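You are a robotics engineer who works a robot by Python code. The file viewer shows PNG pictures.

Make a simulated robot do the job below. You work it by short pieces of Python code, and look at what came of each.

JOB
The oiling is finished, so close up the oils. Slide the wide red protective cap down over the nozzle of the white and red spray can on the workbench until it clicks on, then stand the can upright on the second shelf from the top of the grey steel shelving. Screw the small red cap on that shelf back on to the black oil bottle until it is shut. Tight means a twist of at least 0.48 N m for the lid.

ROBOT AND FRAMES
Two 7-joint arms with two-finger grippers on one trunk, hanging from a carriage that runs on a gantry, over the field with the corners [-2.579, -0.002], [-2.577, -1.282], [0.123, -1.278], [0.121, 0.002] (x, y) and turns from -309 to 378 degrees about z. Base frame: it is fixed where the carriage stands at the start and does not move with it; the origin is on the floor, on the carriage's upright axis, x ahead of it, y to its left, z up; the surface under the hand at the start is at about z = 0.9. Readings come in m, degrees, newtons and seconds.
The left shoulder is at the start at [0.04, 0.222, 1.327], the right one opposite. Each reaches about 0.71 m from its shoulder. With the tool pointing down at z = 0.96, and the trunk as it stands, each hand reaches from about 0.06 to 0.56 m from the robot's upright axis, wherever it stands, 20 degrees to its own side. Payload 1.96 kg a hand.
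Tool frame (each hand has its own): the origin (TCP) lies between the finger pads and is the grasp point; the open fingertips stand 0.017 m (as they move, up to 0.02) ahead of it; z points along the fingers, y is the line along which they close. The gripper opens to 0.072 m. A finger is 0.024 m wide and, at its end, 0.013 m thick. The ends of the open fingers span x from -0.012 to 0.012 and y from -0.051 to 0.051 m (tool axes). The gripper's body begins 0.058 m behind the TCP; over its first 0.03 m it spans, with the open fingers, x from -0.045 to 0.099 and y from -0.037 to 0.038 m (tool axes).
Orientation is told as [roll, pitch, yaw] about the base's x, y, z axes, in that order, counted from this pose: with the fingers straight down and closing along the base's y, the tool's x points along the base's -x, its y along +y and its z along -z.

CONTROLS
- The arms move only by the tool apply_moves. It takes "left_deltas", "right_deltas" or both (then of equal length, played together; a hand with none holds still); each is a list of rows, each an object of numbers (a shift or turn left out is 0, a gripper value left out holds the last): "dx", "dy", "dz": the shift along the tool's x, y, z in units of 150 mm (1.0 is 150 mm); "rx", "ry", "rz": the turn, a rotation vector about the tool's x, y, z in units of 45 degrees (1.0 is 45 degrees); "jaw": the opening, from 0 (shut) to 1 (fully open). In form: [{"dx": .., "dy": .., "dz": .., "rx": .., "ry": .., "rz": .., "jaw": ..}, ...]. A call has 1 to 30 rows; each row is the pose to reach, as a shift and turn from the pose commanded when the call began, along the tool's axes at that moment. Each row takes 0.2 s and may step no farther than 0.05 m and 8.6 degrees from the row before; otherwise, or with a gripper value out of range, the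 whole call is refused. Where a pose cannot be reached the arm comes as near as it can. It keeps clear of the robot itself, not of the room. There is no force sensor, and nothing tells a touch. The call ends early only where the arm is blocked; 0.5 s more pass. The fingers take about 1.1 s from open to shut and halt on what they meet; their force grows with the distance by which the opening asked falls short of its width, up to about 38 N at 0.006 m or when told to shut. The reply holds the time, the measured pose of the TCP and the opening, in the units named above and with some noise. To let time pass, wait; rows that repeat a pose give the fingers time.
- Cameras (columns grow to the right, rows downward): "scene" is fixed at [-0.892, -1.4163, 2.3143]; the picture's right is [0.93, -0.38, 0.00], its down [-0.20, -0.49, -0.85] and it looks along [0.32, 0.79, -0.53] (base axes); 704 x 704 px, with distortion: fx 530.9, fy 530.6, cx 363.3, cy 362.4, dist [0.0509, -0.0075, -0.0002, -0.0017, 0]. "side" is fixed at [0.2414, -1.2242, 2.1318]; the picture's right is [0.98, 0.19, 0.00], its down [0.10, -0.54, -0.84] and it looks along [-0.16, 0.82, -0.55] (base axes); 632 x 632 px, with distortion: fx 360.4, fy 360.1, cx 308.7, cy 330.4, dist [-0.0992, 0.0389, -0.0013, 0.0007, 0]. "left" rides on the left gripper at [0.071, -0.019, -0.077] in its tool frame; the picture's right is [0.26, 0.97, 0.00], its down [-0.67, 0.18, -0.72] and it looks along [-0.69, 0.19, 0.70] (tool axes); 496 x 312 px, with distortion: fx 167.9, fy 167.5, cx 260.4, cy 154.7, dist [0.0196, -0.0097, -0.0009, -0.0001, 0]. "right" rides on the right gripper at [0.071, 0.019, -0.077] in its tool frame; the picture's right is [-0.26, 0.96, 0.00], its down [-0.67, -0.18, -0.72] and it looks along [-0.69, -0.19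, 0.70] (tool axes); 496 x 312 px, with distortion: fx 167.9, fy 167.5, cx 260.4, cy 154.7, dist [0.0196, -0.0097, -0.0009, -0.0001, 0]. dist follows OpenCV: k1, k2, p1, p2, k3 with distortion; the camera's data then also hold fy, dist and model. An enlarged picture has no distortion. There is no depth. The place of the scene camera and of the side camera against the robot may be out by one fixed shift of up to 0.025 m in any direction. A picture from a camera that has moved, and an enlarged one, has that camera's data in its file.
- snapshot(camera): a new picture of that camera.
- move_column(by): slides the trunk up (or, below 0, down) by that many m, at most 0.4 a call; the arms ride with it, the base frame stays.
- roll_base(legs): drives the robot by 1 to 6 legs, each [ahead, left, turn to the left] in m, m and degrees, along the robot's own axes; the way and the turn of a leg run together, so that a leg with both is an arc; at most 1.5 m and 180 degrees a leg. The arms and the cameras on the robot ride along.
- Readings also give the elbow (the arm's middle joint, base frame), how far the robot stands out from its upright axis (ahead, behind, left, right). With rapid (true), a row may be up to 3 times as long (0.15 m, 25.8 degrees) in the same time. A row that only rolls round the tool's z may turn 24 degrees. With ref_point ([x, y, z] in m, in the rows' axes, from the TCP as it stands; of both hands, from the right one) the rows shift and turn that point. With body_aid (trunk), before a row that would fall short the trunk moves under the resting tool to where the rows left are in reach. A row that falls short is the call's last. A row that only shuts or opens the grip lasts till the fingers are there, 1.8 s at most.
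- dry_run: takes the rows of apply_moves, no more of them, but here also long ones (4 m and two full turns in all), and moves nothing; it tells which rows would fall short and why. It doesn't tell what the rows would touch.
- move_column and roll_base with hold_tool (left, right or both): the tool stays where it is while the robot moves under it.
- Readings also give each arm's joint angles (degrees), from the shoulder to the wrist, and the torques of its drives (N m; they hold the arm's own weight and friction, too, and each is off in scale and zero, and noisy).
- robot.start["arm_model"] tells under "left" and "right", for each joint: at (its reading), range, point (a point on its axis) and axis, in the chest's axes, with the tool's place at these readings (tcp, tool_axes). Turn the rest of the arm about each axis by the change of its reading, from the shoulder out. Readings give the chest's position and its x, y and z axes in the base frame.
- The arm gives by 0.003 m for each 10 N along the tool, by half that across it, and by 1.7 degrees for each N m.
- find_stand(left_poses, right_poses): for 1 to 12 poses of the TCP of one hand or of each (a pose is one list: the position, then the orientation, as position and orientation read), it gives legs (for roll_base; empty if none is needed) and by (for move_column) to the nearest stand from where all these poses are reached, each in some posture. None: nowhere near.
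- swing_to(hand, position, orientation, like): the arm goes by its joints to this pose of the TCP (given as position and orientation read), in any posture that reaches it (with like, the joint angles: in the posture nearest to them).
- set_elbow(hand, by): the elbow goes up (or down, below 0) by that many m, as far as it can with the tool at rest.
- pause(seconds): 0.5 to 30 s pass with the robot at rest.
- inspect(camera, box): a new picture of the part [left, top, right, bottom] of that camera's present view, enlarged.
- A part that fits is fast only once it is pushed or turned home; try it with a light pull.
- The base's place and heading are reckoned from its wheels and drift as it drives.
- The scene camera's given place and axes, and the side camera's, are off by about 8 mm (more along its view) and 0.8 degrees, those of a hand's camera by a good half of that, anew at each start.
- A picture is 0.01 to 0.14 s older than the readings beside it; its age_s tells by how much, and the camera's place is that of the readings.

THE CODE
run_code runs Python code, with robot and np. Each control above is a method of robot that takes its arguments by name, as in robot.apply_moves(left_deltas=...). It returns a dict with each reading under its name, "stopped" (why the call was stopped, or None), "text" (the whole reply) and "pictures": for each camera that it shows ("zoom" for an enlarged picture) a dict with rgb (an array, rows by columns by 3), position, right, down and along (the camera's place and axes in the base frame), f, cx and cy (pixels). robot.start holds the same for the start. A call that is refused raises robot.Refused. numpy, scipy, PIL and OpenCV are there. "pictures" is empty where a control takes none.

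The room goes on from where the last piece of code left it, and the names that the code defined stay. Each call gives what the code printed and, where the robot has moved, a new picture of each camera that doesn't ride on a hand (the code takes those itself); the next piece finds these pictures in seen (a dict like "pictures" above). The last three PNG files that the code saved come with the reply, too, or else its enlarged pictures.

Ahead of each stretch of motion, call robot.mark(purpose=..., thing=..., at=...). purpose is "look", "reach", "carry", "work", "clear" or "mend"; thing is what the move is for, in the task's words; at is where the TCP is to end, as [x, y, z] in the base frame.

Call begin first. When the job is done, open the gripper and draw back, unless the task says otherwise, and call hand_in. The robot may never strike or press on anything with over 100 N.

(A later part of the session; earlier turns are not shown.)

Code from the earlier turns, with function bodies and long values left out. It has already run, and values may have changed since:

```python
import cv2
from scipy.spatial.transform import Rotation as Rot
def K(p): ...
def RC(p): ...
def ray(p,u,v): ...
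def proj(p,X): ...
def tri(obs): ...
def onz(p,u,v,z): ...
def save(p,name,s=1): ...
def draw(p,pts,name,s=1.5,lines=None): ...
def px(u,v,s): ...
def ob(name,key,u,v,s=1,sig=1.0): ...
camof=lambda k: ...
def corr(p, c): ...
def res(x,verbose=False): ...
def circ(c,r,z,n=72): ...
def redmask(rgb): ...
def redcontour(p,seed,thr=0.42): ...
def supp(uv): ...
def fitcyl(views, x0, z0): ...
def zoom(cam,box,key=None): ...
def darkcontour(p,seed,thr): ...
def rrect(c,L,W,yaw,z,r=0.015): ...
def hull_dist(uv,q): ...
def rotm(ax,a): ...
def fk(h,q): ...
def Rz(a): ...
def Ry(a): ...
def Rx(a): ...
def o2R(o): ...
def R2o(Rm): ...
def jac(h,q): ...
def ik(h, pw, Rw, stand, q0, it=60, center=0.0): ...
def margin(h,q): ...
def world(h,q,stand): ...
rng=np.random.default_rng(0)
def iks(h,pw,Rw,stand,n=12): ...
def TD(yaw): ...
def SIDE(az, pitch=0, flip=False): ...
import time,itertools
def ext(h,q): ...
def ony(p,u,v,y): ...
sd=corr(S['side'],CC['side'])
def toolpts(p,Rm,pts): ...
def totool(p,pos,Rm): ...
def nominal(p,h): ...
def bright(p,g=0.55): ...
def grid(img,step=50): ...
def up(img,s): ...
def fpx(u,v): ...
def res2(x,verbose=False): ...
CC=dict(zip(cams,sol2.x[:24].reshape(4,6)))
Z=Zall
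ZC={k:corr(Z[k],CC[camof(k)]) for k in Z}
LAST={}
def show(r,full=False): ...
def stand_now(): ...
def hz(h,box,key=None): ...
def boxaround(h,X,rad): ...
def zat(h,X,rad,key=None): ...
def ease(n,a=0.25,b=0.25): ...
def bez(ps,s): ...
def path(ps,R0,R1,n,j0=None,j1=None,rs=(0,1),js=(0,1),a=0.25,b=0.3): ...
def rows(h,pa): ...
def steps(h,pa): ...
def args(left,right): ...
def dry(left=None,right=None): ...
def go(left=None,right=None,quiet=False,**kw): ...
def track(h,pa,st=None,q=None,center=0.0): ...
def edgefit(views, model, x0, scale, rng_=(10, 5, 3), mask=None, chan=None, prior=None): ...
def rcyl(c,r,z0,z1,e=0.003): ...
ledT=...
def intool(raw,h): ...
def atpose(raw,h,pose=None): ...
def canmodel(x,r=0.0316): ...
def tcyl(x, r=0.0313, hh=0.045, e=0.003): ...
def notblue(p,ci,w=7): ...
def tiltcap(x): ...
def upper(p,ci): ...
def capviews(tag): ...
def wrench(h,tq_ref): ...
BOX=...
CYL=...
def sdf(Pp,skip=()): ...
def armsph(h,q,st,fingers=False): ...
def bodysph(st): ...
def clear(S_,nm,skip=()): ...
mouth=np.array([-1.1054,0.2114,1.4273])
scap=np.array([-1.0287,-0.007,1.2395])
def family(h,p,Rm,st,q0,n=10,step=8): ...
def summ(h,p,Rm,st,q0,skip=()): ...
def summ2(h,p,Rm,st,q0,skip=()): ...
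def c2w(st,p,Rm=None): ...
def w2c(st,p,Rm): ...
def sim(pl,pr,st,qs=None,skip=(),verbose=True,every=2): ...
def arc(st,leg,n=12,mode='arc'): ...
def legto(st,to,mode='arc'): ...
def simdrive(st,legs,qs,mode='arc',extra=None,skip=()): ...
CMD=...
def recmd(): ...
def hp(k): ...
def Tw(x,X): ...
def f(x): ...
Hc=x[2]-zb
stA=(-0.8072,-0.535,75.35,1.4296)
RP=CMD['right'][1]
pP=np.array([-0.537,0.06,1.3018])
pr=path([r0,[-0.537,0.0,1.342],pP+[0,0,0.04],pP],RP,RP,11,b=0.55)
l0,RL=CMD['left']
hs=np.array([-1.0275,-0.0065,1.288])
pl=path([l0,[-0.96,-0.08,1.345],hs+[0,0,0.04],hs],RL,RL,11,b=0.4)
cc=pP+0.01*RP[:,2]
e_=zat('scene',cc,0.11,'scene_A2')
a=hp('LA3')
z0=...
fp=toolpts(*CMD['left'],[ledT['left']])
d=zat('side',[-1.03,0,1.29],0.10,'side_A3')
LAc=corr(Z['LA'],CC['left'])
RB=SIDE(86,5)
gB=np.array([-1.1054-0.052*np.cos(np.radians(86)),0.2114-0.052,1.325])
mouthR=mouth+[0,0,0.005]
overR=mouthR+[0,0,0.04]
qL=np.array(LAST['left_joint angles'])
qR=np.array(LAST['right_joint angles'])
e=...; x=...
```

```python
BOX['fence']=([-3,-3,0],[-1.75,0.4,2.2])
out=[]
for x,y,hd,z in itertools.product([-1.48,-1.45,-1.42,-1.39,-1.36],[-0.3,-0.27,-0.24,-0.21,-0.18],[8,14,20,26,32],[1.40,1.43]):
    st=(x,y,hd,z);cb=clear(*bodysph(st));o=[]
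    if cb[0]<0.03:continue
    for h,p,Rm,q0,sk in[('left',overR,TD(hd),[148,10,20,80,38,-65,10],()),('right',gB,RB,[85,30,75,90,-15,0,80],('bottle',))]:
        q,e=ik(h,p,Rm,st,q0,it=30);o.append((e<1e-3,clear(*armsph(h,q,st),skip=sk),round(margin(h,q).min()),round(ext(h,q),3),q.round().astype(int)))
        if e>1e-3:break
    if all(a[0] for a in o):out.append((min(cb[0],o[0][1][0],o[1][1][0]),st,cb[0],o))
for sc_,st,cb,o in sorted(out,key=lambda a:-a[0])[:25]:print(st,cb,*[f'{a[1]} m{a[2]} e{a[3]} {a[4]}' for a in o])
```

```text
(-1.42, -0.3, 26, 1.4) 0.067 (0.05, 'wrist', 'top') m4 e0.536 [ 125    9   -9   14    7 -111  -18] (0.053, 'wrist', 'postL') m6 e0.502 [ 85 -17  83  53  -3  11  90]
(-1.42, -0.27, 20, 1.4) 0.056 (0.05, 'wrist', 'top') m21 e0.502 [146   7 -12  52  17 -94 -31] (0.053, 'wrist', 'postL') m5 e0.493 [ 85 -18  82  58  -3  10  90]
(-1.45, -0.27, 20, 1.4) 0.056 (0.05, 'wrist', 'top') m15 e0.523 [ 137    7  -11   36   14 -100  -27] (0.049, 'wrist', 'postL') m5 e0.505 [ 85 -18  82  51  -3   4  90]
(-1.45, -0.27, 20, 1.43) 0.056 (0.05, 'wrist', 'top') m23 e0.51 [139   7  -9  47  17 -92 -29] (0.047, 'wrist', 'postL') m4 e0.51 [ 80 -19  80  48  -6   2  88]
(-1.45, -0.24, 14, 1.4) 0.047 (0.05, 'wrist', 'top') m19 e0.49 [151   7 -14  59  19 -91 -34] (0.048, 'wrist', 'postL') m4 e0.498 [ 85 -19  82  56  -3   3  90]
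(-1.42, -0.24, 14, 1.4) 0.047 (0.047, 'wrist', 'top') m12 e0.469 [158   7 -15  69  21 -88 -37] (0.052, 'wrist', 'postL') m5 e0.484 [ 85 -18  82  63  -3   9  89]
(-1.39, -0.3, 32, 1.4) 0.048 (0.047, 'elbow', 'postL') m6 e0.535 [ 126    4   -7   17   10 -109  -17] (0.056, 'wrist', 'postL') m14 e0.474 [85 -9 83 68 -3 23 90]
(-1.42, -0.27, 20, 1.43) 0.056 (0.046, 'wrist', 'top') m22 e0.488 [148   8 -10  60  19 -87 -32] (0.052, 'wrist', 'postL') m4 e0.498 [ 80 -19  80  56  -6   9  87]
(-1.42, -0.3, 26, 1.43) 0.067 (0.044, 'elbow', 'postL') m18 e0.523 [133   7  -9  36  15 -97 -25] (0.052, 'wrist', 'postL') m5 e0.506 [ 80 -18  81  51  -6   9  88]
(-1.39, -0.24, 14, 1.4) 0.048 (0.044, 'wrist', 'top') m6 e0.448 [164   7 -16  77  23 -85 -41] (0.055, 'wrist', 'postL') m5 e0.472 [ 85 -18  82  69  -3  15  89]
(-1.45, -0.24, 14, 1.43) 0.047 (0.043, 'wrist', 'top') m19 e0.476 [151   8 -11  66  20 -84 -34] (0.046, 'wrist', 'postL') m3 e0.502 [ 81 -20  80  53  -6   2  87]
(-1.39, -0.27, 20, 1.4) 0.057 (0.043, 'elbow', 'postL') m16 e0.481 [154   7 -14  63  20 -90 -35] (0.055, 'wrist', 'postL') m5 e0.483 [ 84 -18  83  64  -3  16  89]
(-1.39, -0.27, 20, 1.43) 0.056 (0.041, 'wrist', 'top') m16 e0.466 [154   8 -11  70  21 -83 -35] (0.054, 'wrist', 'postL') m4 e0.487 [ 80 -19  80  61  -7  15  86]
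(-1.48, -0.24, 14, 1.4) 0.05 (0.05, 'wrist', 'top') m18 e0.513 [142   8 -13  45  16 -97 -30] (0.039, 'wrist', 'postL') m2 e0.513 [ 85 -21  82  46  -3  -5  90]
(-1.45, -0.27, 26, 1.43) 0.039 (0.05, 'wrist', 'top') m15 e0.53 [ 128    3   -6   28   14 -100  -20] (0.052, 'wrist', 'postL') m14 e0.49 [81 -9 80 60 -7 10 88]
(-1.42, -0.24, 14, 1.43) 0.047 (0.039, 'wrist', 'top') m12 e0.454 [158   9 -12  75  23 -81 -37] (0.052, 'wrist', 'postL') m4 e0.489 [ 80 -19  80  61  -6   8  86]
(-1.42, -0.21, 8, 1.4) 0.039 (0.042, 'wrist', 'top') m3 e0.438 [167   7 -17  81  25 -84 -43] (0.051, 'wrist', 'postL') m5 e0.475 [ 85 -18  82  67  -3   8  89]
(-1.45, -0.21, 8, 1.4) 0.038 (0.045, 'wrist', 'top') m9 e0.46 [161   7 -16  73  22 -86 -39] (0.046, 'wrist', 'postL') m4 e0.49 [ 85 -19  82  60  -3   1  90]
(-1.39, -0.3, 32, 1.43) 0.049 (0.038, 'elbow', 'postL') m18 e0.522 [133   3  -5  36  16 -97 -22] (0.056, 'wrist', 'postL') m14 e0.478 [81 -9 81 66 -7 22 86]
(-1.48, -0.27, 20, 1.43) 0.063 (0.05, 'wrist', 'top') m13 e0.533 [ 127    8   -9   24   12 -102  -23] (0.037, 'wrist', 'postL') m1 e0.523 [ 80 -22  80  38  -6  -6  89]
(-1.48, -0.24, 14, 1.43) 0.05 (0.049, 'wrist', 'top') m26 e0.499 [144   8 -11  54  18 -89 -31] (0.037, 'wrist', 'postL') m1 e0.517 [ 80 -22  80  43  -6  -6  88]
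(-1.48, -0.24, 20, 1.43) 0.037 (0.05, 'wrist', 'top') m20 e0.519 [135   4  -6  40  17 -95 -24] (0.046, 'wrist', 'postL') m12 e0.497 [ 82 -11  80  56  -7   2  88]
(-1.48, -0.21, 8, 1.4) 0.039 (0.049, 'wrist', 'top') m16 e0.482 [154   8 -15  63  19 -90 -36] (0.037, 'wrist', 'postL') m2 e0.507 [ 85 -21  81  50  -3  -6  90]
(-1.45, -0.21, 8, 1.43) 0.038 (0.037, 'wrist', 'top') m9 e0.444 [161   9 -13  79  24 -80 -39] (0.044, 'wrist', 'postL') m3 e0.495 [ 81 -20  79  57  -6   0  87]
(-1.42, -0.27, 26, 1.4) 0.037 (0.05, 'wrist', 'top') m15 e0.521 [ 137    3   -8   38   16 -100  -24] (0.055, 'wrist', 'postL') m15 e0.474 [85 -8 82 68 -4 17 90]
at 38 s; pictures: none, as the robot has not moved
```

```python
sC=(-1.415,-0.265,23,1.4296)
def local(h,q):
    S_,nm=armsph(h,q,(0,0,0,0),True);return S_,nm
bS,bN=bodysph((0,0,0,0))
def sweep(S_,sts):
    out=[]
    for s in sts: out.append(np.c_[S_[:,:3]@Rz(s[2]).T+[s[0],s[1],s[3]],S_[:,3]])
    return np.vstack(out)
res_=[];t=time.time()
Lc=[(0.30,0.30),(0.33,0.25),(0.28,0.36),(0.35,0.32),(0.25,0.28)];Rc=[(0.42,-0.2,30),(0.38,-0.22,45),(0.45,-0.28,40),(0.42,-0.15,55)]
QL={c:ik('left',*c2w(stA,[*c,-0.05],TD(80)),stA,qL) for c in Lc};QR={c:ik('right',*c2w(stA,[c[0],c[1],-0.09],SIDE(c[2],5)),stA,qR) for c in Rc}
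for c in QL:print(c,QL[c][0].round(),QL[c][1].round(4))
for c in QR:print(c,QR[c][0].round(),QR[c][1].round(4))
for x1,y1,h1 in itertools.product([-1.3,-1.38,-1.46,-1.54],[-0.55,-0.6,-0.66],[45,60,75]):
    s1=(x1,y1,h1,1.4296);l1,l2=legto(stA,s1),legto(s1,sC);sts=arc(stA,l1,10)+arc(s1,l2,12)
    cb=clear(sweep(bS,sts),bN*len(sts))
    cl=max((clear(sweep(local('left',QL[c][0])[0],sts),local('left',QL[c][0])[1]*len(sts)),c) for c in Lc)
    cr=max((clear(sweep(local('right',QR[c][0])[0],sts),local('right',QR[c][0])[1]*len(sts)),c) for c in Rc)
    res_.append((min(cl[0][0],cr[0][0]),s1,round(np.hypot(*l1[:2])+np.hypot(*l2[:2]),2),cb,cl,cr))
print(time.time()-t)
for a_ in sorted(res_,key=lambda a:-a[0])[:14]:print(a_[1:])
```

```text
(0.3, 0.3) [169.  45.  32. 120.  77. -45.  43.] 0.0002
(0.33, 0.25) [166.  31.  29. 117.  58. -49.  56.] 0.0
(0.28, 0.36) [169.  54.  23. 118.  83. -41.  27.] 0.0473
(0.35, 0.32) [166.  32.  17. 107.  60. -50.  38.] 0.0
(0.25, 0.28) [169.  55.  45. 134.  83. -47.  53.] 0.0138
(0.42, -0.2, 30) [ 90.  85.  66. 136. -17.  20.  74.] 0.0
(0.38, -0.22, 45) [ 94.  97.  66. 134.  -7.  -8.  75.] 0.0
(0.45, -0.28, 40) [ 95.  90.  68. 115.  -9. -15.  81.] 0.0001
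(0.42, -0.15, 55) [ 95.  76.  66. 124. -10.  -8.  79.] 0.0
1.7604665756225586
((-1.3, -0.66, 60, 1.4296), np.float64(0.93), (0.042, 'body', 'postL'), ((0.047, 'cam', 'postL'), (0.28, 0.36)), ((0.154, 'finger', 'postR'), (0.38, -0.22, 45)))
((-1.3, -0.6, 60, 1.4296), np.float64(0.86), (0.042, 'body', 'postL'), ((0.034, 'wrist', 'postL'), (0.28, 0.36)), ((0.15, 'finger', 'postR'), (0.38, -0.22, 45)))
((-1.38, -0.6, 45, 1.4296), np.float64(0.92), (0.042, 'body', 'postL'), ((0.032, 'wrist', 'postL'), (0.28, 0.36)), ((0.162, 'finger', 'postR'), (0.38, -0.22, 45)))
((-1.3, -0.55, 75, 1.4296), np.float64(0.81), (0.042, 'body', 'postL'), ((0.03, 'elbow', 'fence'), (0.3, 0.3)), ((0.142, 'finger', 'postR'), (0.38, -0.22, 45)))
((-1.38, -0.66, 45, 1.4296), np.float64(0.99), (0.042, 'body', 'postL'), ((0.03, 'cam', 'postL'), (0.28, 0.36)), ((0.166, 'finger', 'postR'), (0.38, -0.22, 45)))
((-1.3, -0.6, 75, 1.4296), np.float64(0.86), (0.042, 'body', 'postL'), ((0.028, 'elbow', 'fence'), (0.3, 0.3)), ((0.145, 'finger', 'postR'), (0.38, -0.22, 45)))
((-1.3, -0.66, 75, 1.4296), np.float64(0.93), (0.042, 'body', 'postL'), ((0.024, 'elbow', 'fence'), (0.3, 0.3)), ((0.149, 'finger', 'postR'), (0.38, -0.22, 45)))
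((-1.38, -0.66, 60, 1.4296), np.float64(0.99), (0.042, 'body', 'postL'), ((0.022, 'cam', 'postL'), (0.35, 0.32)), ((0.16, 'finger', 'postR'), (0.38, -0.22, 45)))
((-1.46, -0.55, 45, 1.4296), np.float64(0.95), (0.042, 'body', 'postL'), ((0.018, 'cam', 'postL'), (0.3, 0.3)), ((0.165, 'finger', 'postR'), (0.38, -0.22, 45)))
((-1.38, -0.55, 60, 1.4296), np.float64(0.87), (0.042, 'body', 'postL'), ((0.017, 'elbow', 'fence'), (0.3, 0.3)), ((0.152, 'finger', 'postR'), (0.38, -0.22, 45)))
((-1.38, -0.6, 60, 1.4296), np.float64(0.92), (0.042, 'body', 'postL'), ((0.017, 'elbow', 'fence'), (0.3, 0.3)), ((0.156, 'finger', 'postR'), (0.38, -0.22, 45)))
((-1.3, -0.55, 60, 1.4296), np.float64(0.81), (0.042, 'body', 'postL'), ((0.011, 'wrist', 'postL'), (0.28, 0.36)), ((0.146, 'finger', 'postR'), (0.38, -0.22, 45)))
((-1.38, -0.55, 75, 1.4296), np.float64(0.87), (0.042, 'body', 'postL'), ((0.01, 'elbow', 'fence'), (0.33, 0.25)), ((0.146, 'finger', 'shelf2'), (0.38, -0.22, 45)))
((-1.46, -0.6, 45, 1.4296), np.float64(1.0), (0.042, 'body', 'postL'), ((0.009, 'cam', 'postL'), (0.35, 0.32)), ((0.168, 'finger', 'postR'), (0.38, -0.22, 45)))
at 38 s; pictures: none, as the robot has not moved
```

```python
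from scipy.optimize import minimize,differential_evolution
keep=['shelf2','top','postL','fence','wall','bottle']
BA=np.array([BOX[k][0] for k in keep]);BB=np.array([BOX[k][1] for k in keep])
def fastclear(S_):
    d=np.maximum(BA[None]-S_[:,None,:3],S_[:,None,:3]-BB[None]);return (np.linalg.norm(np.maximum(d,0),axis=2)+np.minimum(d.max(2),0)-S_[:,None,3]).min()
def cost(v,nmid=1,info=False):
    a,b,z,yaw=v[:4];q=qL.copy()
    p0,R0=w2c(stA,*CMD['left'])
    for u in(0.5,1): q,e=ik('left',p0+(np.array([a,b,z])-p0)*u,TD(30+(yaw-30)*u),(0,0,0,0),q,it=10)
    S_,nm=local('left',q);sts=[];s=stA;L_=0;legs=[]
    for to in [(*v[4+3*i:7+3*i],1.4296) for i in range(nmid)]+[sC]:
        l=legto(s,to);sts+=arc(s,l,12);L_+=np.hypot(*l[:2])+abs(l[2])*0.003;s=to;legs.append(l)
    c=fastclear(sweep(S_,sts));m=margin('left',q).min()
    if info: print(np.round(v,3),'q',q.round(),'clear',clear(sweep(S_,sts),nm*len(sts)),'len',round(L_,2),'body',clear(sweep(bS,sts),bN*len(sts)));return q,legs
    return -min(c,0.085)+0.04*L_+5*e+0.003*max(0,10-m)
t=time.time()
o1=differential_evolution(cost,[(0.22,0.45),(0.15,0.45),(-0.13,0.04),(20,165),(-1.6,-1.1),(-0.8,-0.45),(25,90)],maxiter=45,popsize=8,seed=1,polish=False);cost(o1.x,1,True);print(time.time()-t)
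```

```text
[ 0.336  0.368 -0.129 24.556 -1.134 -0.779 74.512] q [164.  33.  -2. 114.  40. -38. -16.] clear (0.058, 'wrist', 'postL') len 1.17 body (0.042, 'body', 'postL')
27.4323992729187
at 38 s; pictures: none, as the robot has not moved
```

```python
t=time.time()
for x0 in([0.34,0.34,-0.11,25,-1.25,-0.62,65,-1.50,-0.40,35],[0.36,0.30,-0.09,60,-1.35,-0.62,55,-1.55,-0.36,25]):
    x0=np.array(x0);sc_=np.array([.03,.03,.03,25,.06,.05,10,.05,.05,10]);best=(cost(x0,2),x0);sig=1.0
    for it in range(1500):
        v=best[1]+sig*sc_*rng.normal(size=10)*(rng.random(10)<0.5);v[2]=np.clip(v[2],-0.12,0.04);v[3]=np.clip(v[3],20,165);c=cost(v,2)
        if c<best[0]:best=(c,v)
        if it%300==299:sig*=0.55
    cost(best[1],2,True)
print(time.time()-t)
```

```text
[ 0.322  0.349 -0.117 20.837 -1.19  -0.722 57.322 -1.353 -0.45  53.679] q [168.  31.  -1. 119.  41. -39. -16.] clear (0.073, 'hand', 'bottle') len 1.1 body (0.042, 'body', 'postL')
[  0.299   0.259  -0.12  118.903  -1.17   -0.58   89.448  -1.415  -0.267  40.469] q [160.  42.  31. 131.  60. -33. 100.] clear (0.067, 'finger', 'bottle') len 1.02 body (-0.011, 'body', 'top')
40.61739492416382
at 38 s; pictures: none, as the robot has not moved
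```

```python
gs=np.array([-1.0301,-0.0066,1.2475])
cR=c2w(stA,[0.49,-0.10,-0.10],SIDE(33,5));cL=c2w(stA,[0.338,0.347,-0.115],TD(25))
pl=path([hs,gs+[0,0,0.02],gs],RL,RL,5,b=0.5)+[(gs,RL,0.0)]
pr=[(pP,RP,1.0)]*3+path([pP,pP-0.07*RP[:,2]+[0,0,0.003],cR[0]+[0,0.03,0],cR[0]],RP,cR[1],8,rs=(0.35,1))
qs=sim(pl,pr,stA,skip=('can',),every=3)
CMD_save=dict(CMD)
pl2=path([gs,gs+[0,0,0.06],cL[0]],RL,cL[1],6)
qs['left']=sim(pl2,None,stA,qs)['left']
sM1=(-1.19,-0.722,57,1.4296);sM2=(-1.355,-0.45,53,1.4296)
legs=[legto(stA,sM1),legto(sM1,sM2),legto(sM2,sC)]
simdrive(stA,legs,qs)
```

```text
0  l [136  22   8  81  35 -50  -8]  (0.039, 'finger', 'jug') r [ 83  31  74  73 -15  21  92]  (0.044, 'hand', 'shelf2') LR 0.315
3  l [133  24   9  82  33 -45  -7]  (0.011, 'finger', 'shelf2') r [ 84  34  74  78 -15  23  91]  (0.045, 'hand', 'shelf2') LR 0.315
6  l [132  24   9  82  33 -45  -7]  (0.008, 'finger', 'shelf2') r [ 86  46  72 104 -19  33  84]  (0.065, 'hand', 'shelf2') LR 0.315
9  l [132  24   9  82  33 -45  -7]  (0.008, 'finger', 'shelf2') r [ 88  54  70 118 -20  31  80]  (0.094, 'finger', 'shelf2') LR 0.315
10  l [132  24   9  82  33 -45  -7]  (0.008, 'finger', 'shelf2') r [ 88  55  70 119 -20  30  80]  (0.094, 'finger', 'shelf2') LR 0.315
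worst {'left': (0.008, 'finger', 'shelf2'), 'right': (0.044, 'hand', 'shelf2')}
0  l [134  24   9  82  34 -46  -8]  (0.019, 'finger', 'shelf2')
2  l [145  25   7  91  36 -47 -10]  (0.055, 'finger', 'shelf2')
4  l [161  29   3 110  40 -42 -11]  (0.073, 'finger', 'shelf2')
5  l [165  30   1 115  41 -41 -12]  (0.077, 'finger', 'shelf2')
worst {'left': (0.019, 'finger', 'shelf2')}
[ -0.327   0.276 -18.35 ] -> [-1.19  -0.722 57.     1.43 ] {'body': (0.198, 'body', 'top'), 'left': (0.066, 'wrist', 'postL'), 'right': (0.094, 'finger', 'shelf2')}
[ 0.128  0.291 -4.   ] -> [-1.355 -0.45  53.     1.43 ] {'body': (0.135, 'body', 'top'), 'left': (0.054, 'finger', 'postL'), 'right': (0.096, 'finger', 'shelf2')}
[  0.067   0.185 -30.   ] -> [-1.415 -0.265 23.     1.43 ] {'body': (0.042, 'body', 'postL'), 'left': (0.055, 'finger', 'bottle'), 'right': (0.096, 'finger', 'shelf2')}
at 38 s; pictures: none, as the robot has not moved
```

```python
pl=path([hs,gs+[0,0,0.02],gs],RL,RL,5,b=0.5)+[(gs,RL,None)]+[(gs,RL,0.0)]*5
pr=[(pP,RP,1.0)]*4+path([pP,pP-0.07*RP[:,2]+[0,0,0.003],cR[0]+[0,0.03,0],cR[0]],RP,cR[1],8,rs=(0.35,1))
dry(pl,pr)
robot.mark(purpose='reach',thing='small red cap (right hand lets go of the spray can)',at=gs.tolist())
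r=go(pl,pr)
Z['LA4']=robot.inspect(camera='left',box=[200,80,340,200])['pictures']['zoom'];a=intool(Z['LA4'],'left')
draw(a,[],'a.png',2,[circ([0,0],0.0192,0.002),circ([0,0],0.0192,0.023)])
d=zat('side',[-1.03,0,1.26],0.06,'side_A4');save(d,'b.png')
e_=zat('scene',[-0.539,0.07,1.3],0.16);save(e_,'c.png')
```

```text
left 11 steps [0.0112 0.    ]
right 12 steps [0.0288 2.6437]
every row is in reach
t 41.3 stopped None base [-0.8076, -0.5346, 75.2] chest [-0.8075, -0.534, 1.4283]
 left: p [-1.0321, -0.005, 1.2507] o [0.0, -0.1, 105.4] gap 0.0396 q [132.8, 23.8, 8.8, 81.4, 33.3, -45.7, -7.1] elbow [-1.0608, -0.227, 1.5689] | err [-0.002   0.0016  0.0032] [0.1 0.  0. ]
    tq [11.06, -3.13, 1.9, -3.06, 0.07, 0.16, 0.07]
 right: p [-0.5879, -0.0839, 1.3309] o [-4.4, 85.1, -75.8] gap 0.0721 q [87.4, 54.8, 71.0, 118.8, -18.8, 29.7, 80.1] elbow [-0.3454, -0.4372, 1.4107] | err [-0.0014  0.0023  0.0013] [-0.   0.4  0.2]
    tq [9.71, 0.44, 7.64, 1.57, -1.7, -0.26, 0.02]
["left joints allow a turn about the tool's z of: [230.0, -210.0]", "right joints allow a turn about the tool's z of: [100.0, -290.0]"]
at 41 s; pictures: scene, side, a.png, b.png, c.png
```

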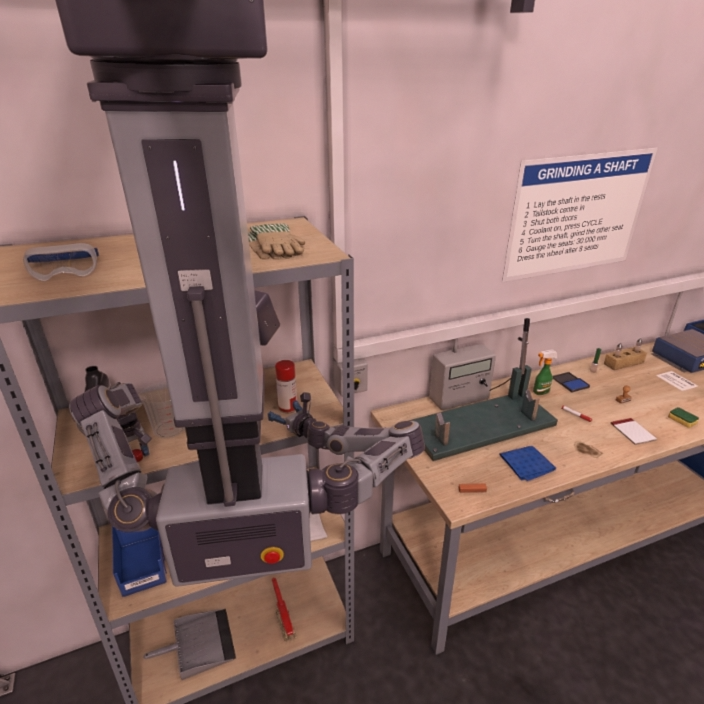

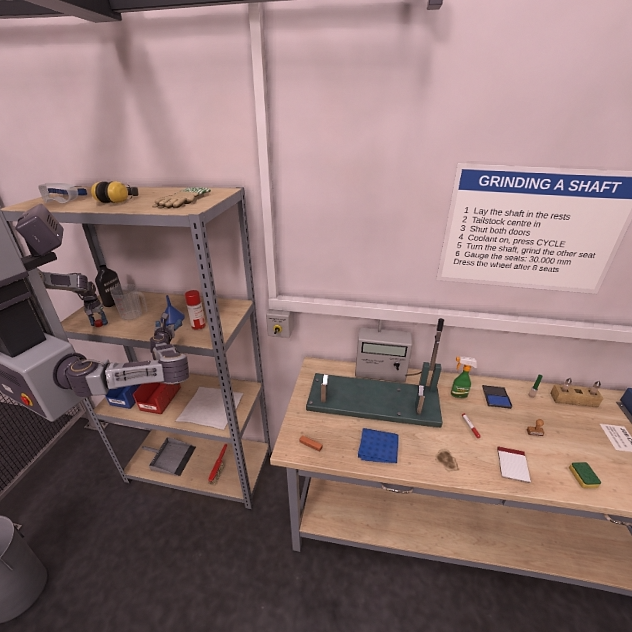

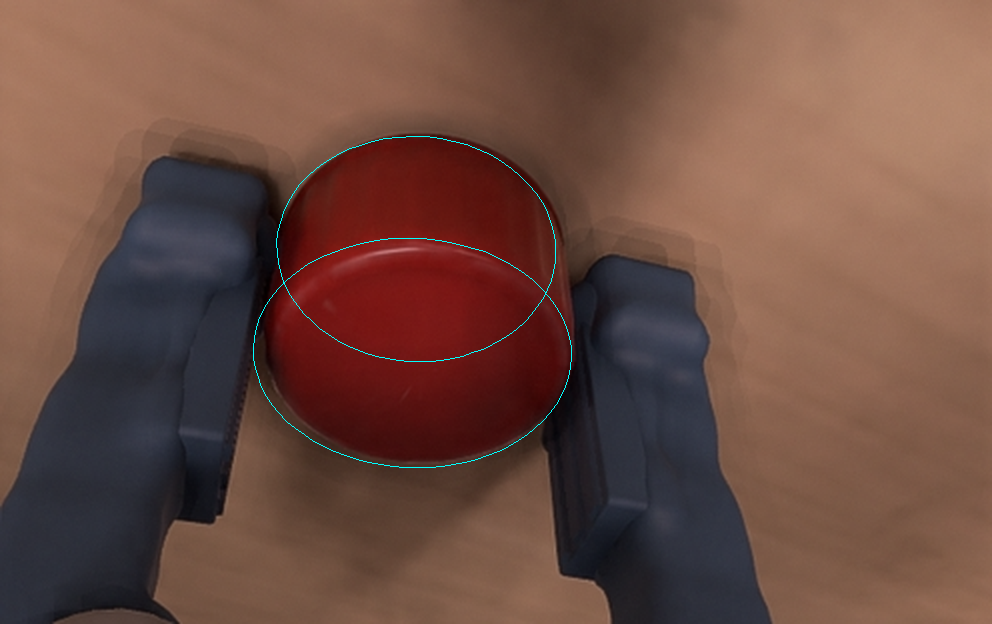

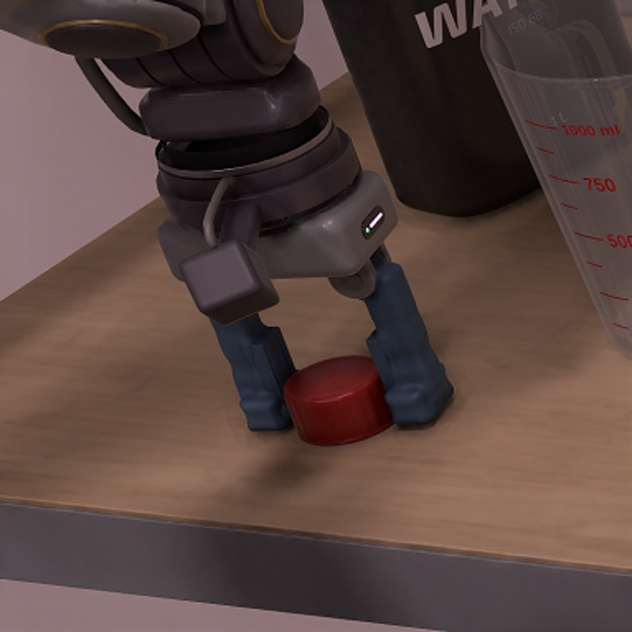

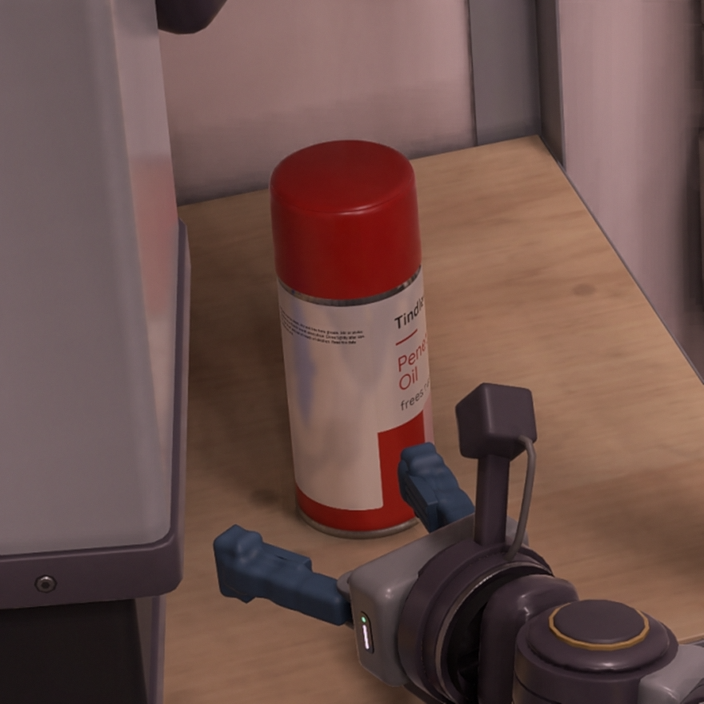

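```python
robot.mark(purpose='carry',thing='small red cap to the black oil bottle',at=[-1.105,0.211,1.44])
r=go(pl2)
if not r['stopped']:
    CH={h:w2c(stA,*CMD[h]) for h in CMD}
    qs={h:np.array(LAST[h+'_joint angles']) for h in('left','right')}
    legs=[legto(stA,sM1),legto(sM1,sM2)]
    simdrive(stA,legs+[legto(sM2,sC)],qs)
    r=robot.roll_base(legs=legs);CMD={};show(r);st=recmd()
    Z['LB']=robot.snapshot(camera='left')['pictures']['left'];Z['RB']=robot.snapshot(camera='right')['pictures']['right']
    e_=zoom('scene',[0,280,280,560]);
    draw(e_,[toolpts(*CMD[h],[ledT[h]])[0] for h in CMD]+[CMD[h][0] for h in CMD],'a.png',1.3)
    save(np.vstack([up(Z['LB']['rgb'],2),up(Z['RB']['rgb'],2)]),'b.png')
```

```text
t 43.1 stopped None base [-0.8075, -0.5346, 75.2] chest [-0.8063, -0.5335, 1.4297]
 left: p [-1.0582, -0.1196, 1.3169] o [0.6, 0.0, 100.6] gap 0.0396 q [164.9, 30.3, 1.8, 114.6, 41.7, -40.8, -11.7] elbow [-1.1195, -0.3237, 1.6444] | err [-0.0008  0.0006  0.0023] [-0.1  0.6  0.2]
    tq [7.89, -4.95, 3.06, -2.96, 0.08, 0.03, 0.08]
 right: p [-0.5879, -0.0841, 1.331] o [-4.9, 85.3, -76.1] gap 0.0721 q [87.2, 54.8, 70.9, 118.6, -19.1, 29.4, 79.9] elbow [-0.3461, -0.4355, 1.41] | err [-0.0014  0.0021  0.0014] [0.2 0.5 0.4]
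    tq [9.91, -0.09, 7.78, 1.29, -1.67, -0.15, 0.02]
["left joints allow a turn about the tool's z of: [170.0, -190.0]"]
[ -0.327   0.276 -18.35 ] -> [-1.19  -0.722 57.     1.43 ] {'body': (0.198, 'body', 'top'), 'left': (0.066, 'wrist', 'postL'), 'right': (0.095, 'finger', 'shelf2')}
[ 0.128  0.291 -4.   ] -> [-1.355 -0.45  53.     1.43 ] {'body': (0.135, 'body', 'top'), 'left': (0.054, 'finger', 'postL'), 'right': (0.097, 'finger', 'shelf2')}
[  0.067   0.185 -30.   ] -> [-1.415 -0.265 23.     1.43 ] {'body': (0.042, 'body', 'postL'), 'left': (0.055, 'finger', 'bottle'), 'right': (0.097, 'finger', 'shelf2')}
t 47.5 stopped None base [-1.3564, -0.451, 53.3] chest [-1.3552, -0.4495, 1.4289]
 left: p [-1.4304, 0.0291, 1.3154] o [0.5, 0.0, 78.3] gap 0.0396 q [164.9, 30.4, 1.8, 114.7, 41.7, -40.7, -11.7] elbow [-1.5611, -0.1393, 1.6407]
    tq [7.45, -5.72, 3.13, -3.18, 0.05, -0.01, 0.08]
 right: p [-0.9812, -0.1166, 1.3305] o [-4.6, 85.2, -98.3] gap 0.0721 q [87.2, 54.8, 71.0, 118.7, -19.1, 29.5, 79.9] elbow [-0.8905, -0.5336, 1.4136]
    tq [10.24, 0.4, 7.82, 1.34, -1.62, -0.25, 0.03]
at 48 s; pictures: scene, side, a.png, b.png
```

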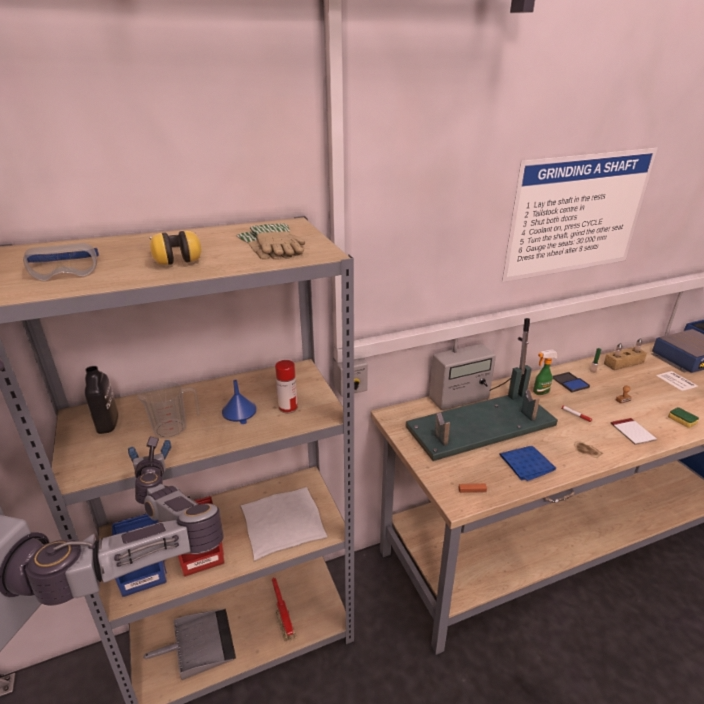

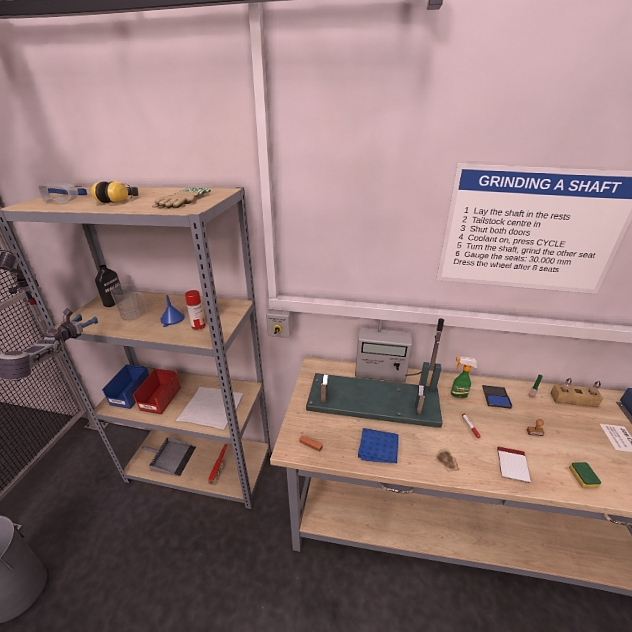

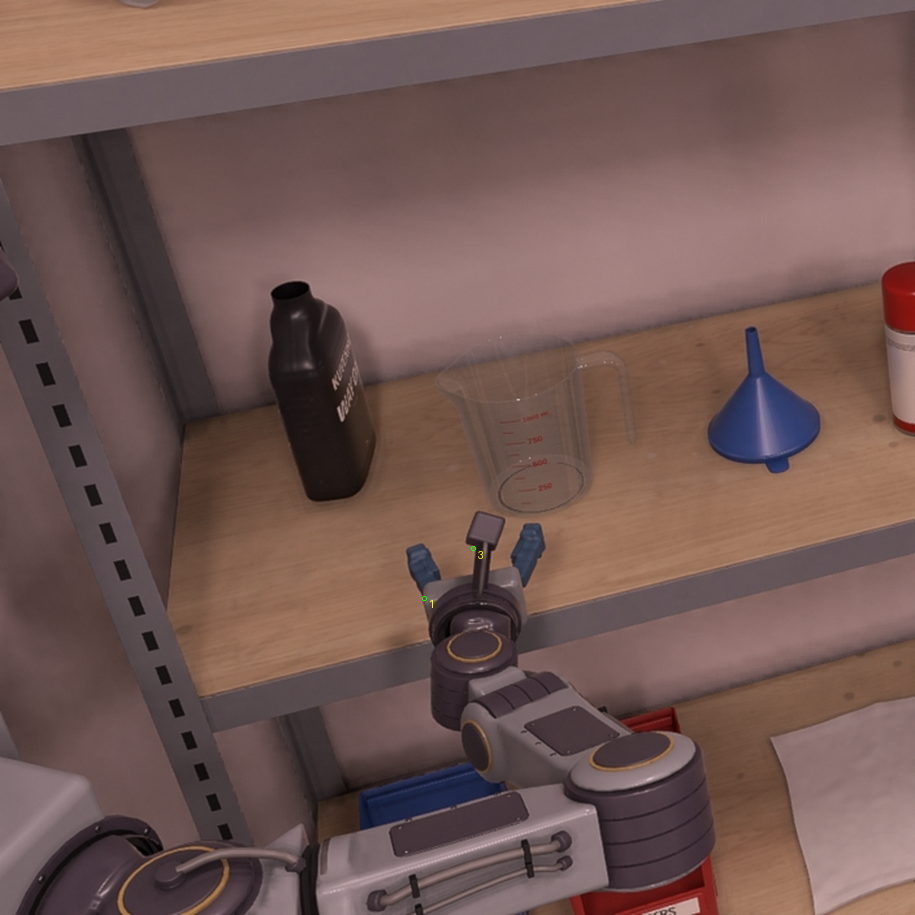

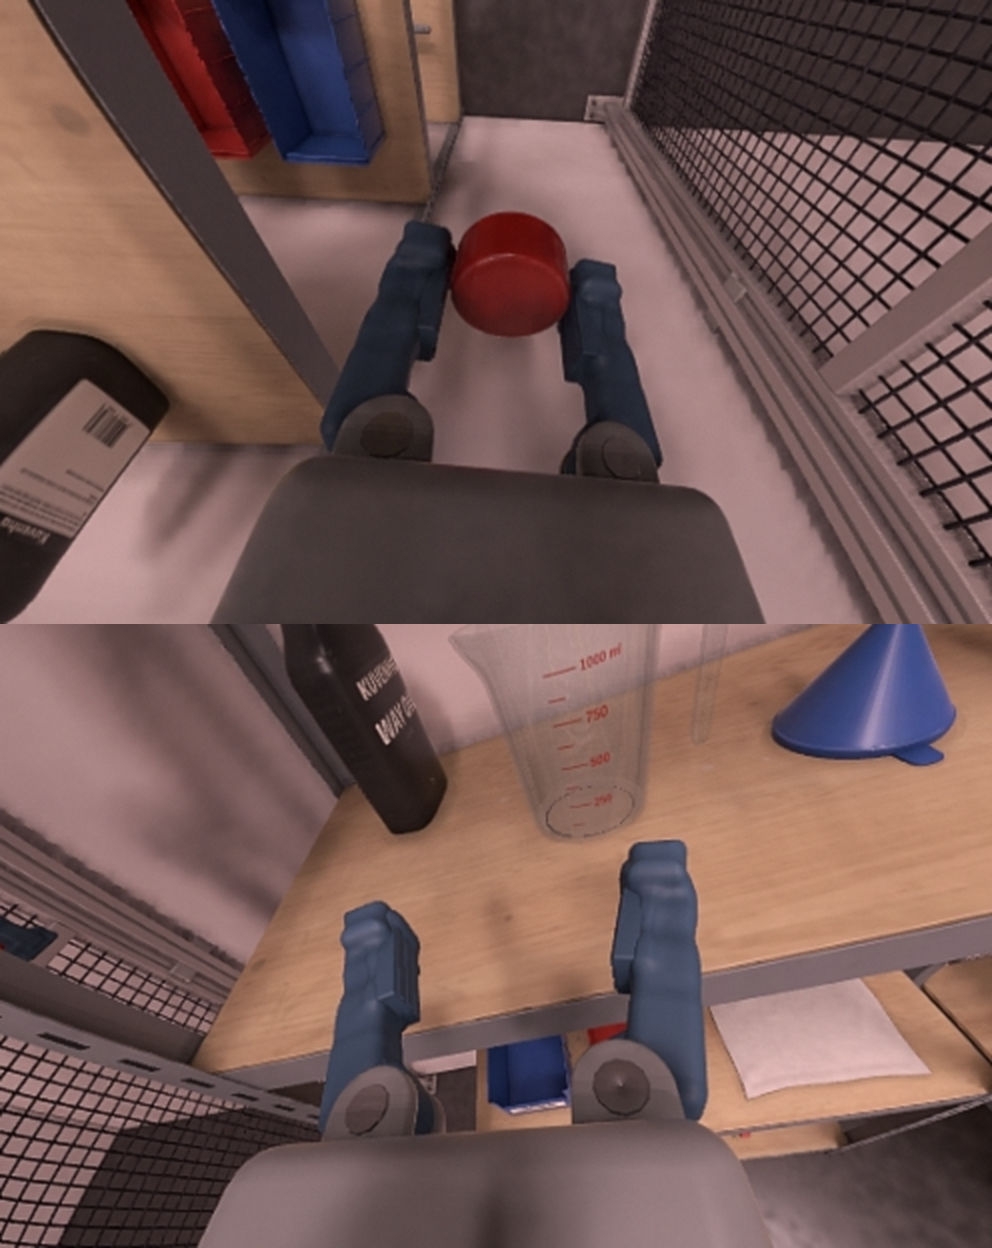

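```python
st=(-1.356,-0.4505,53.3,1.4296);leg=legto(st,sC);simdrive(st,[leg],qs)
robot.mark(purpose='carry',thing='small red cap to the black oil bottle',at=[-1.105,0.211,1.44])
r=robot.roll_base(legs=[leg]);CMD={};show(r);st=recmd();print(st,{h:np.array(LAST[h+'_position'])-CMD[h][0] for h in CMD})
e_=zoom('scene',[0,280,200,480],'scene_C');d=zoom('side',[20,215,150,345],'side_C')
pp=[toolpts(*CMD[h],[ledT[h]])[0] for h in CMD]+[CMD[h][0] for h in CMD]
draw(e_,pp,'a.png',1.3);draw(d,pp,'b.png',1.4)
Z['LC']=robot.snapshot(camera='left')['pictures']['left'];Z['RC']=robot.snapshot(camera='right')['pictures']['right']
save(np.vstack([up(Z['LC']['rgb'],2),up(Z['RC']['rgb'],2)]),'c.png')
```

```text
[  0.069   0.184 -30.3  ] -> [-1.415 -0.265 23.     1.43 ] {'body': (0.042, 'body', 'postL'), 'left': (0.055, 'finger', 'bottle'), 'right': (0.097, 'finger', 'shelf2')}
t 49.5 stopped None base [-1.4103, -0.2711, 22.7] chest [-1.4116, -0.2679, 1.4296]
 left: p [-1.2342, 0.1839, 1.3172] o [0.5, -0.2, 47.8] gap 0.0396 q [164.9, 30.4, 1.8, 114.7, 41.7, -40.7, -11.7] elbow [-1.4312, 0.1089, 1.6388]
    tq [7.66, -5.04, 3.21, -3.21, 0.03, -0.07, 0.06]
 right: p [-0.9199, -0.1697, 1.3318] o [-4.7, 85.1, -129.0] gap 0.0721 q [87.2, 54.8, 71.0, 118.7, -19.1, 29.5, 79.9] elbow [-1.0536, -0.5715, 1.4085]
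    tq [10.06, 0.27, 7.61, 1.34, -1.69, -0.17, 0.01]
(-1.4116, -0.2679, np.float64(22.700522825071094), 1.4296) {'left': array([-0.0005,  0.0012,  0.0026]), 'right': array([0.0011, 0.0014, 0.0022])}
at 50 s; pictures: scene, side, a.png, b.png, c.png
```

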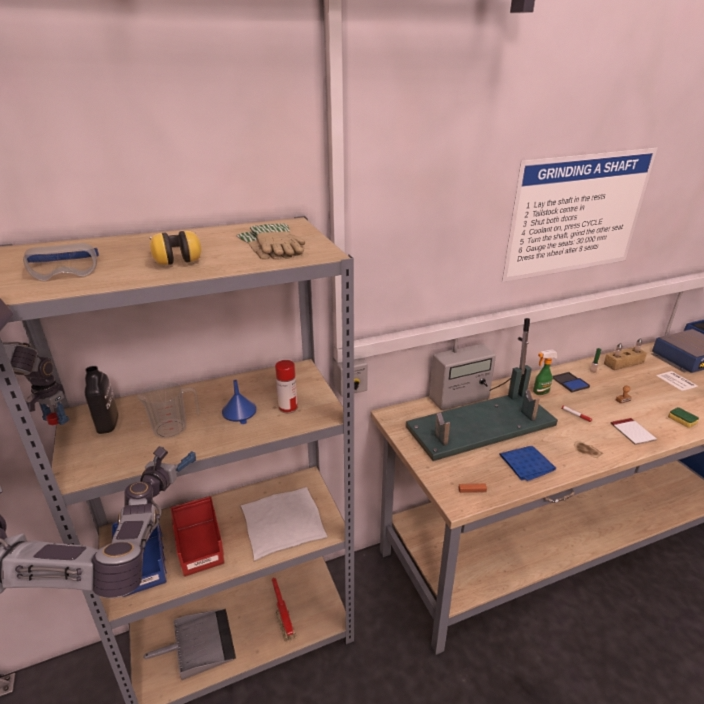

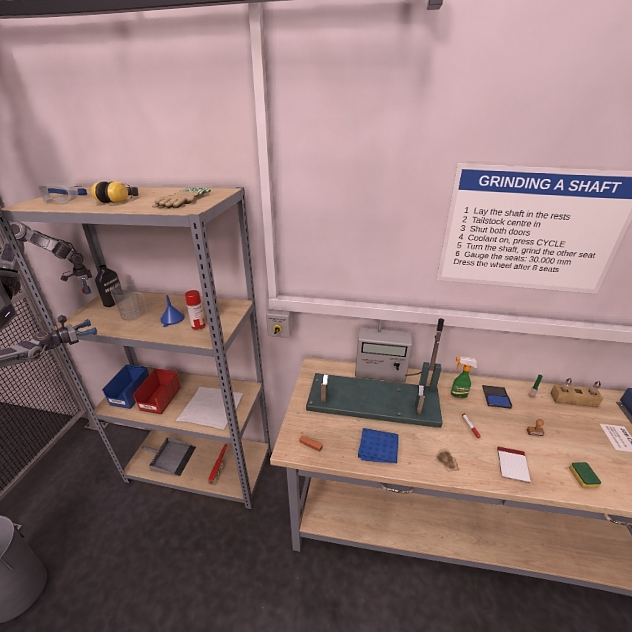

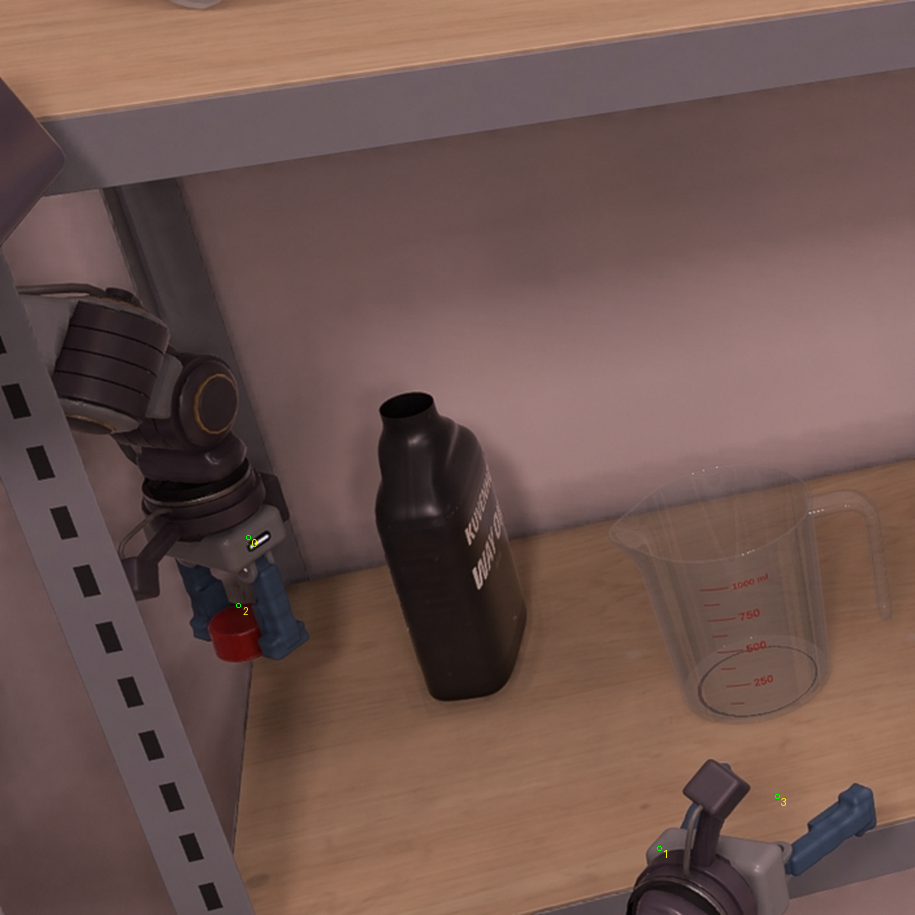

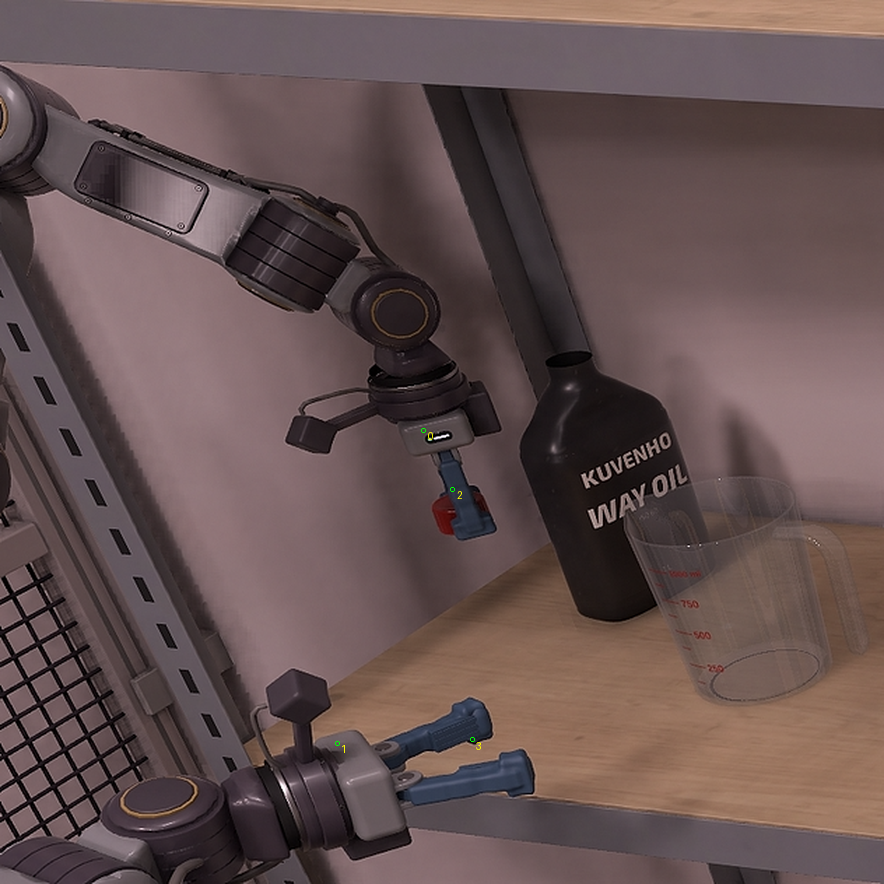

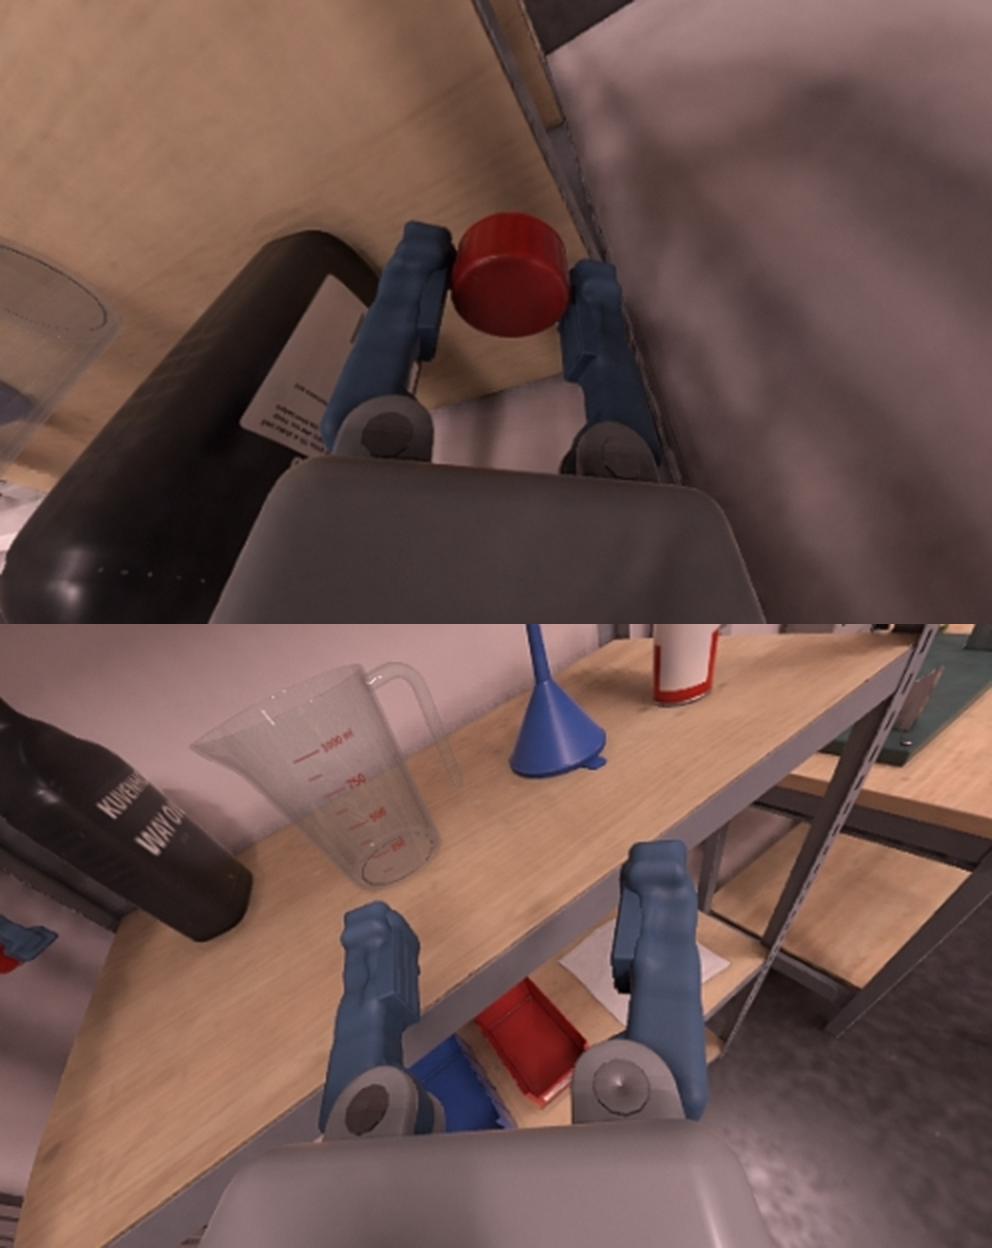

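```python
stC=(-1.4112,-0.2680,22.7,1.4296)
CMD['left']=(CMD['left'][0]+[-0.0003,0.0010,0.0024],CMD['left'][1]);CMD['right']=(CMD['right'][0]+[0.0006,0.0012,0.0019],CMD['right'][1])
print({h:np.degrees(Rot.from_matrix(o2R(LAST[h+'_orientation'])@CMD[h][1].T).as_rotvec()) for h in CMD})
cc=CMD['left'][0]+[0,0,0.02]
e_=zat('scene',cc,0.07,'scene_C1');d=zat('side',cc,0.07,'side_C1')
def findled(p,X):
    uv=proj(p,X)[0];a=p['rgb'].astype(float);g=cv2.GaussianBlur(a[...,1]-a[...,0],(0,0),1.5)
    yy,xx=np.mgrid[:g.shape[0],:g.shape[1]];g[np.hypot(xx-uv[0],yy-uv[1])>45]=-99;v,u=np.unravel_index(g.argmax(),g.shape);return u,v
lw=toolpts(*CMD['left'],[ledT['left']])[0];X,e=tri([(p,*findled(p,lw)) for p in(e_,d)]);print('led fixed - robot',X-lw,e)
x,e,Q=edgefit([e_,d],lambda x:rcyl(x,0.0192,x[2],x[2]+0.0212,0.002),[*(CMD['left'][0][:2]+(X-lw)[:2]),CMD['left'][0][2]-0.023+(X-lw)[2]],0.01,(8,4,2),mask=notblue);print('cap fixed',x,e,'minus tcp',x-CMD['left'][0])
draw(e_,[X],'a.png',1.2,[circ(x,0.0192,x[2]),circ(x,0.0192,x[2]+0.0195)]);draw(d,[X],'b.png',1.3,[circ(x,0.0192,x[2]),circ(x,0.0192,x[2]+0.0195)])
Z['LC1']=robot.inspect(camera='left',box=[200,80,340,200])['pictures']['zoom'];a=intool(Z['LC1'],'left')
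xt,e,Q=edgefit([a],lambda x:tcyl([x[0],x[1],x[2],0,0],0.0192,x[3],0.002),[0,0.001,0.003,0.021],0.01,(10,5,2),mask=notblue);print('cap in tool',xt,e)
draw(a,[],'c.png',2,[circ(xt,0.0192,xt[2]+0.002),circ(xt,0.0192,xt[2]+xt[3])])
```

```text
{'left': array([0.4842, 0.2356, 0.1003]), 'right': array([ 0.3222,  0.2656, -0.018 ])}
led fixed - robot [ 0.0004  0.001  -0.0109] [0.0002753240244535476, 0.0002753240244532195]
cap fixed [-1.233   0.1816  1.2829] 0.792237697015338 minus tcp [ 0.001  -0.002  -0.0341]
cap in tool [0.0011 0.0005 0.0014 0.02  ] 0.2783861854457257
at 50 s; pictures: a.png, b.png, c.png
```

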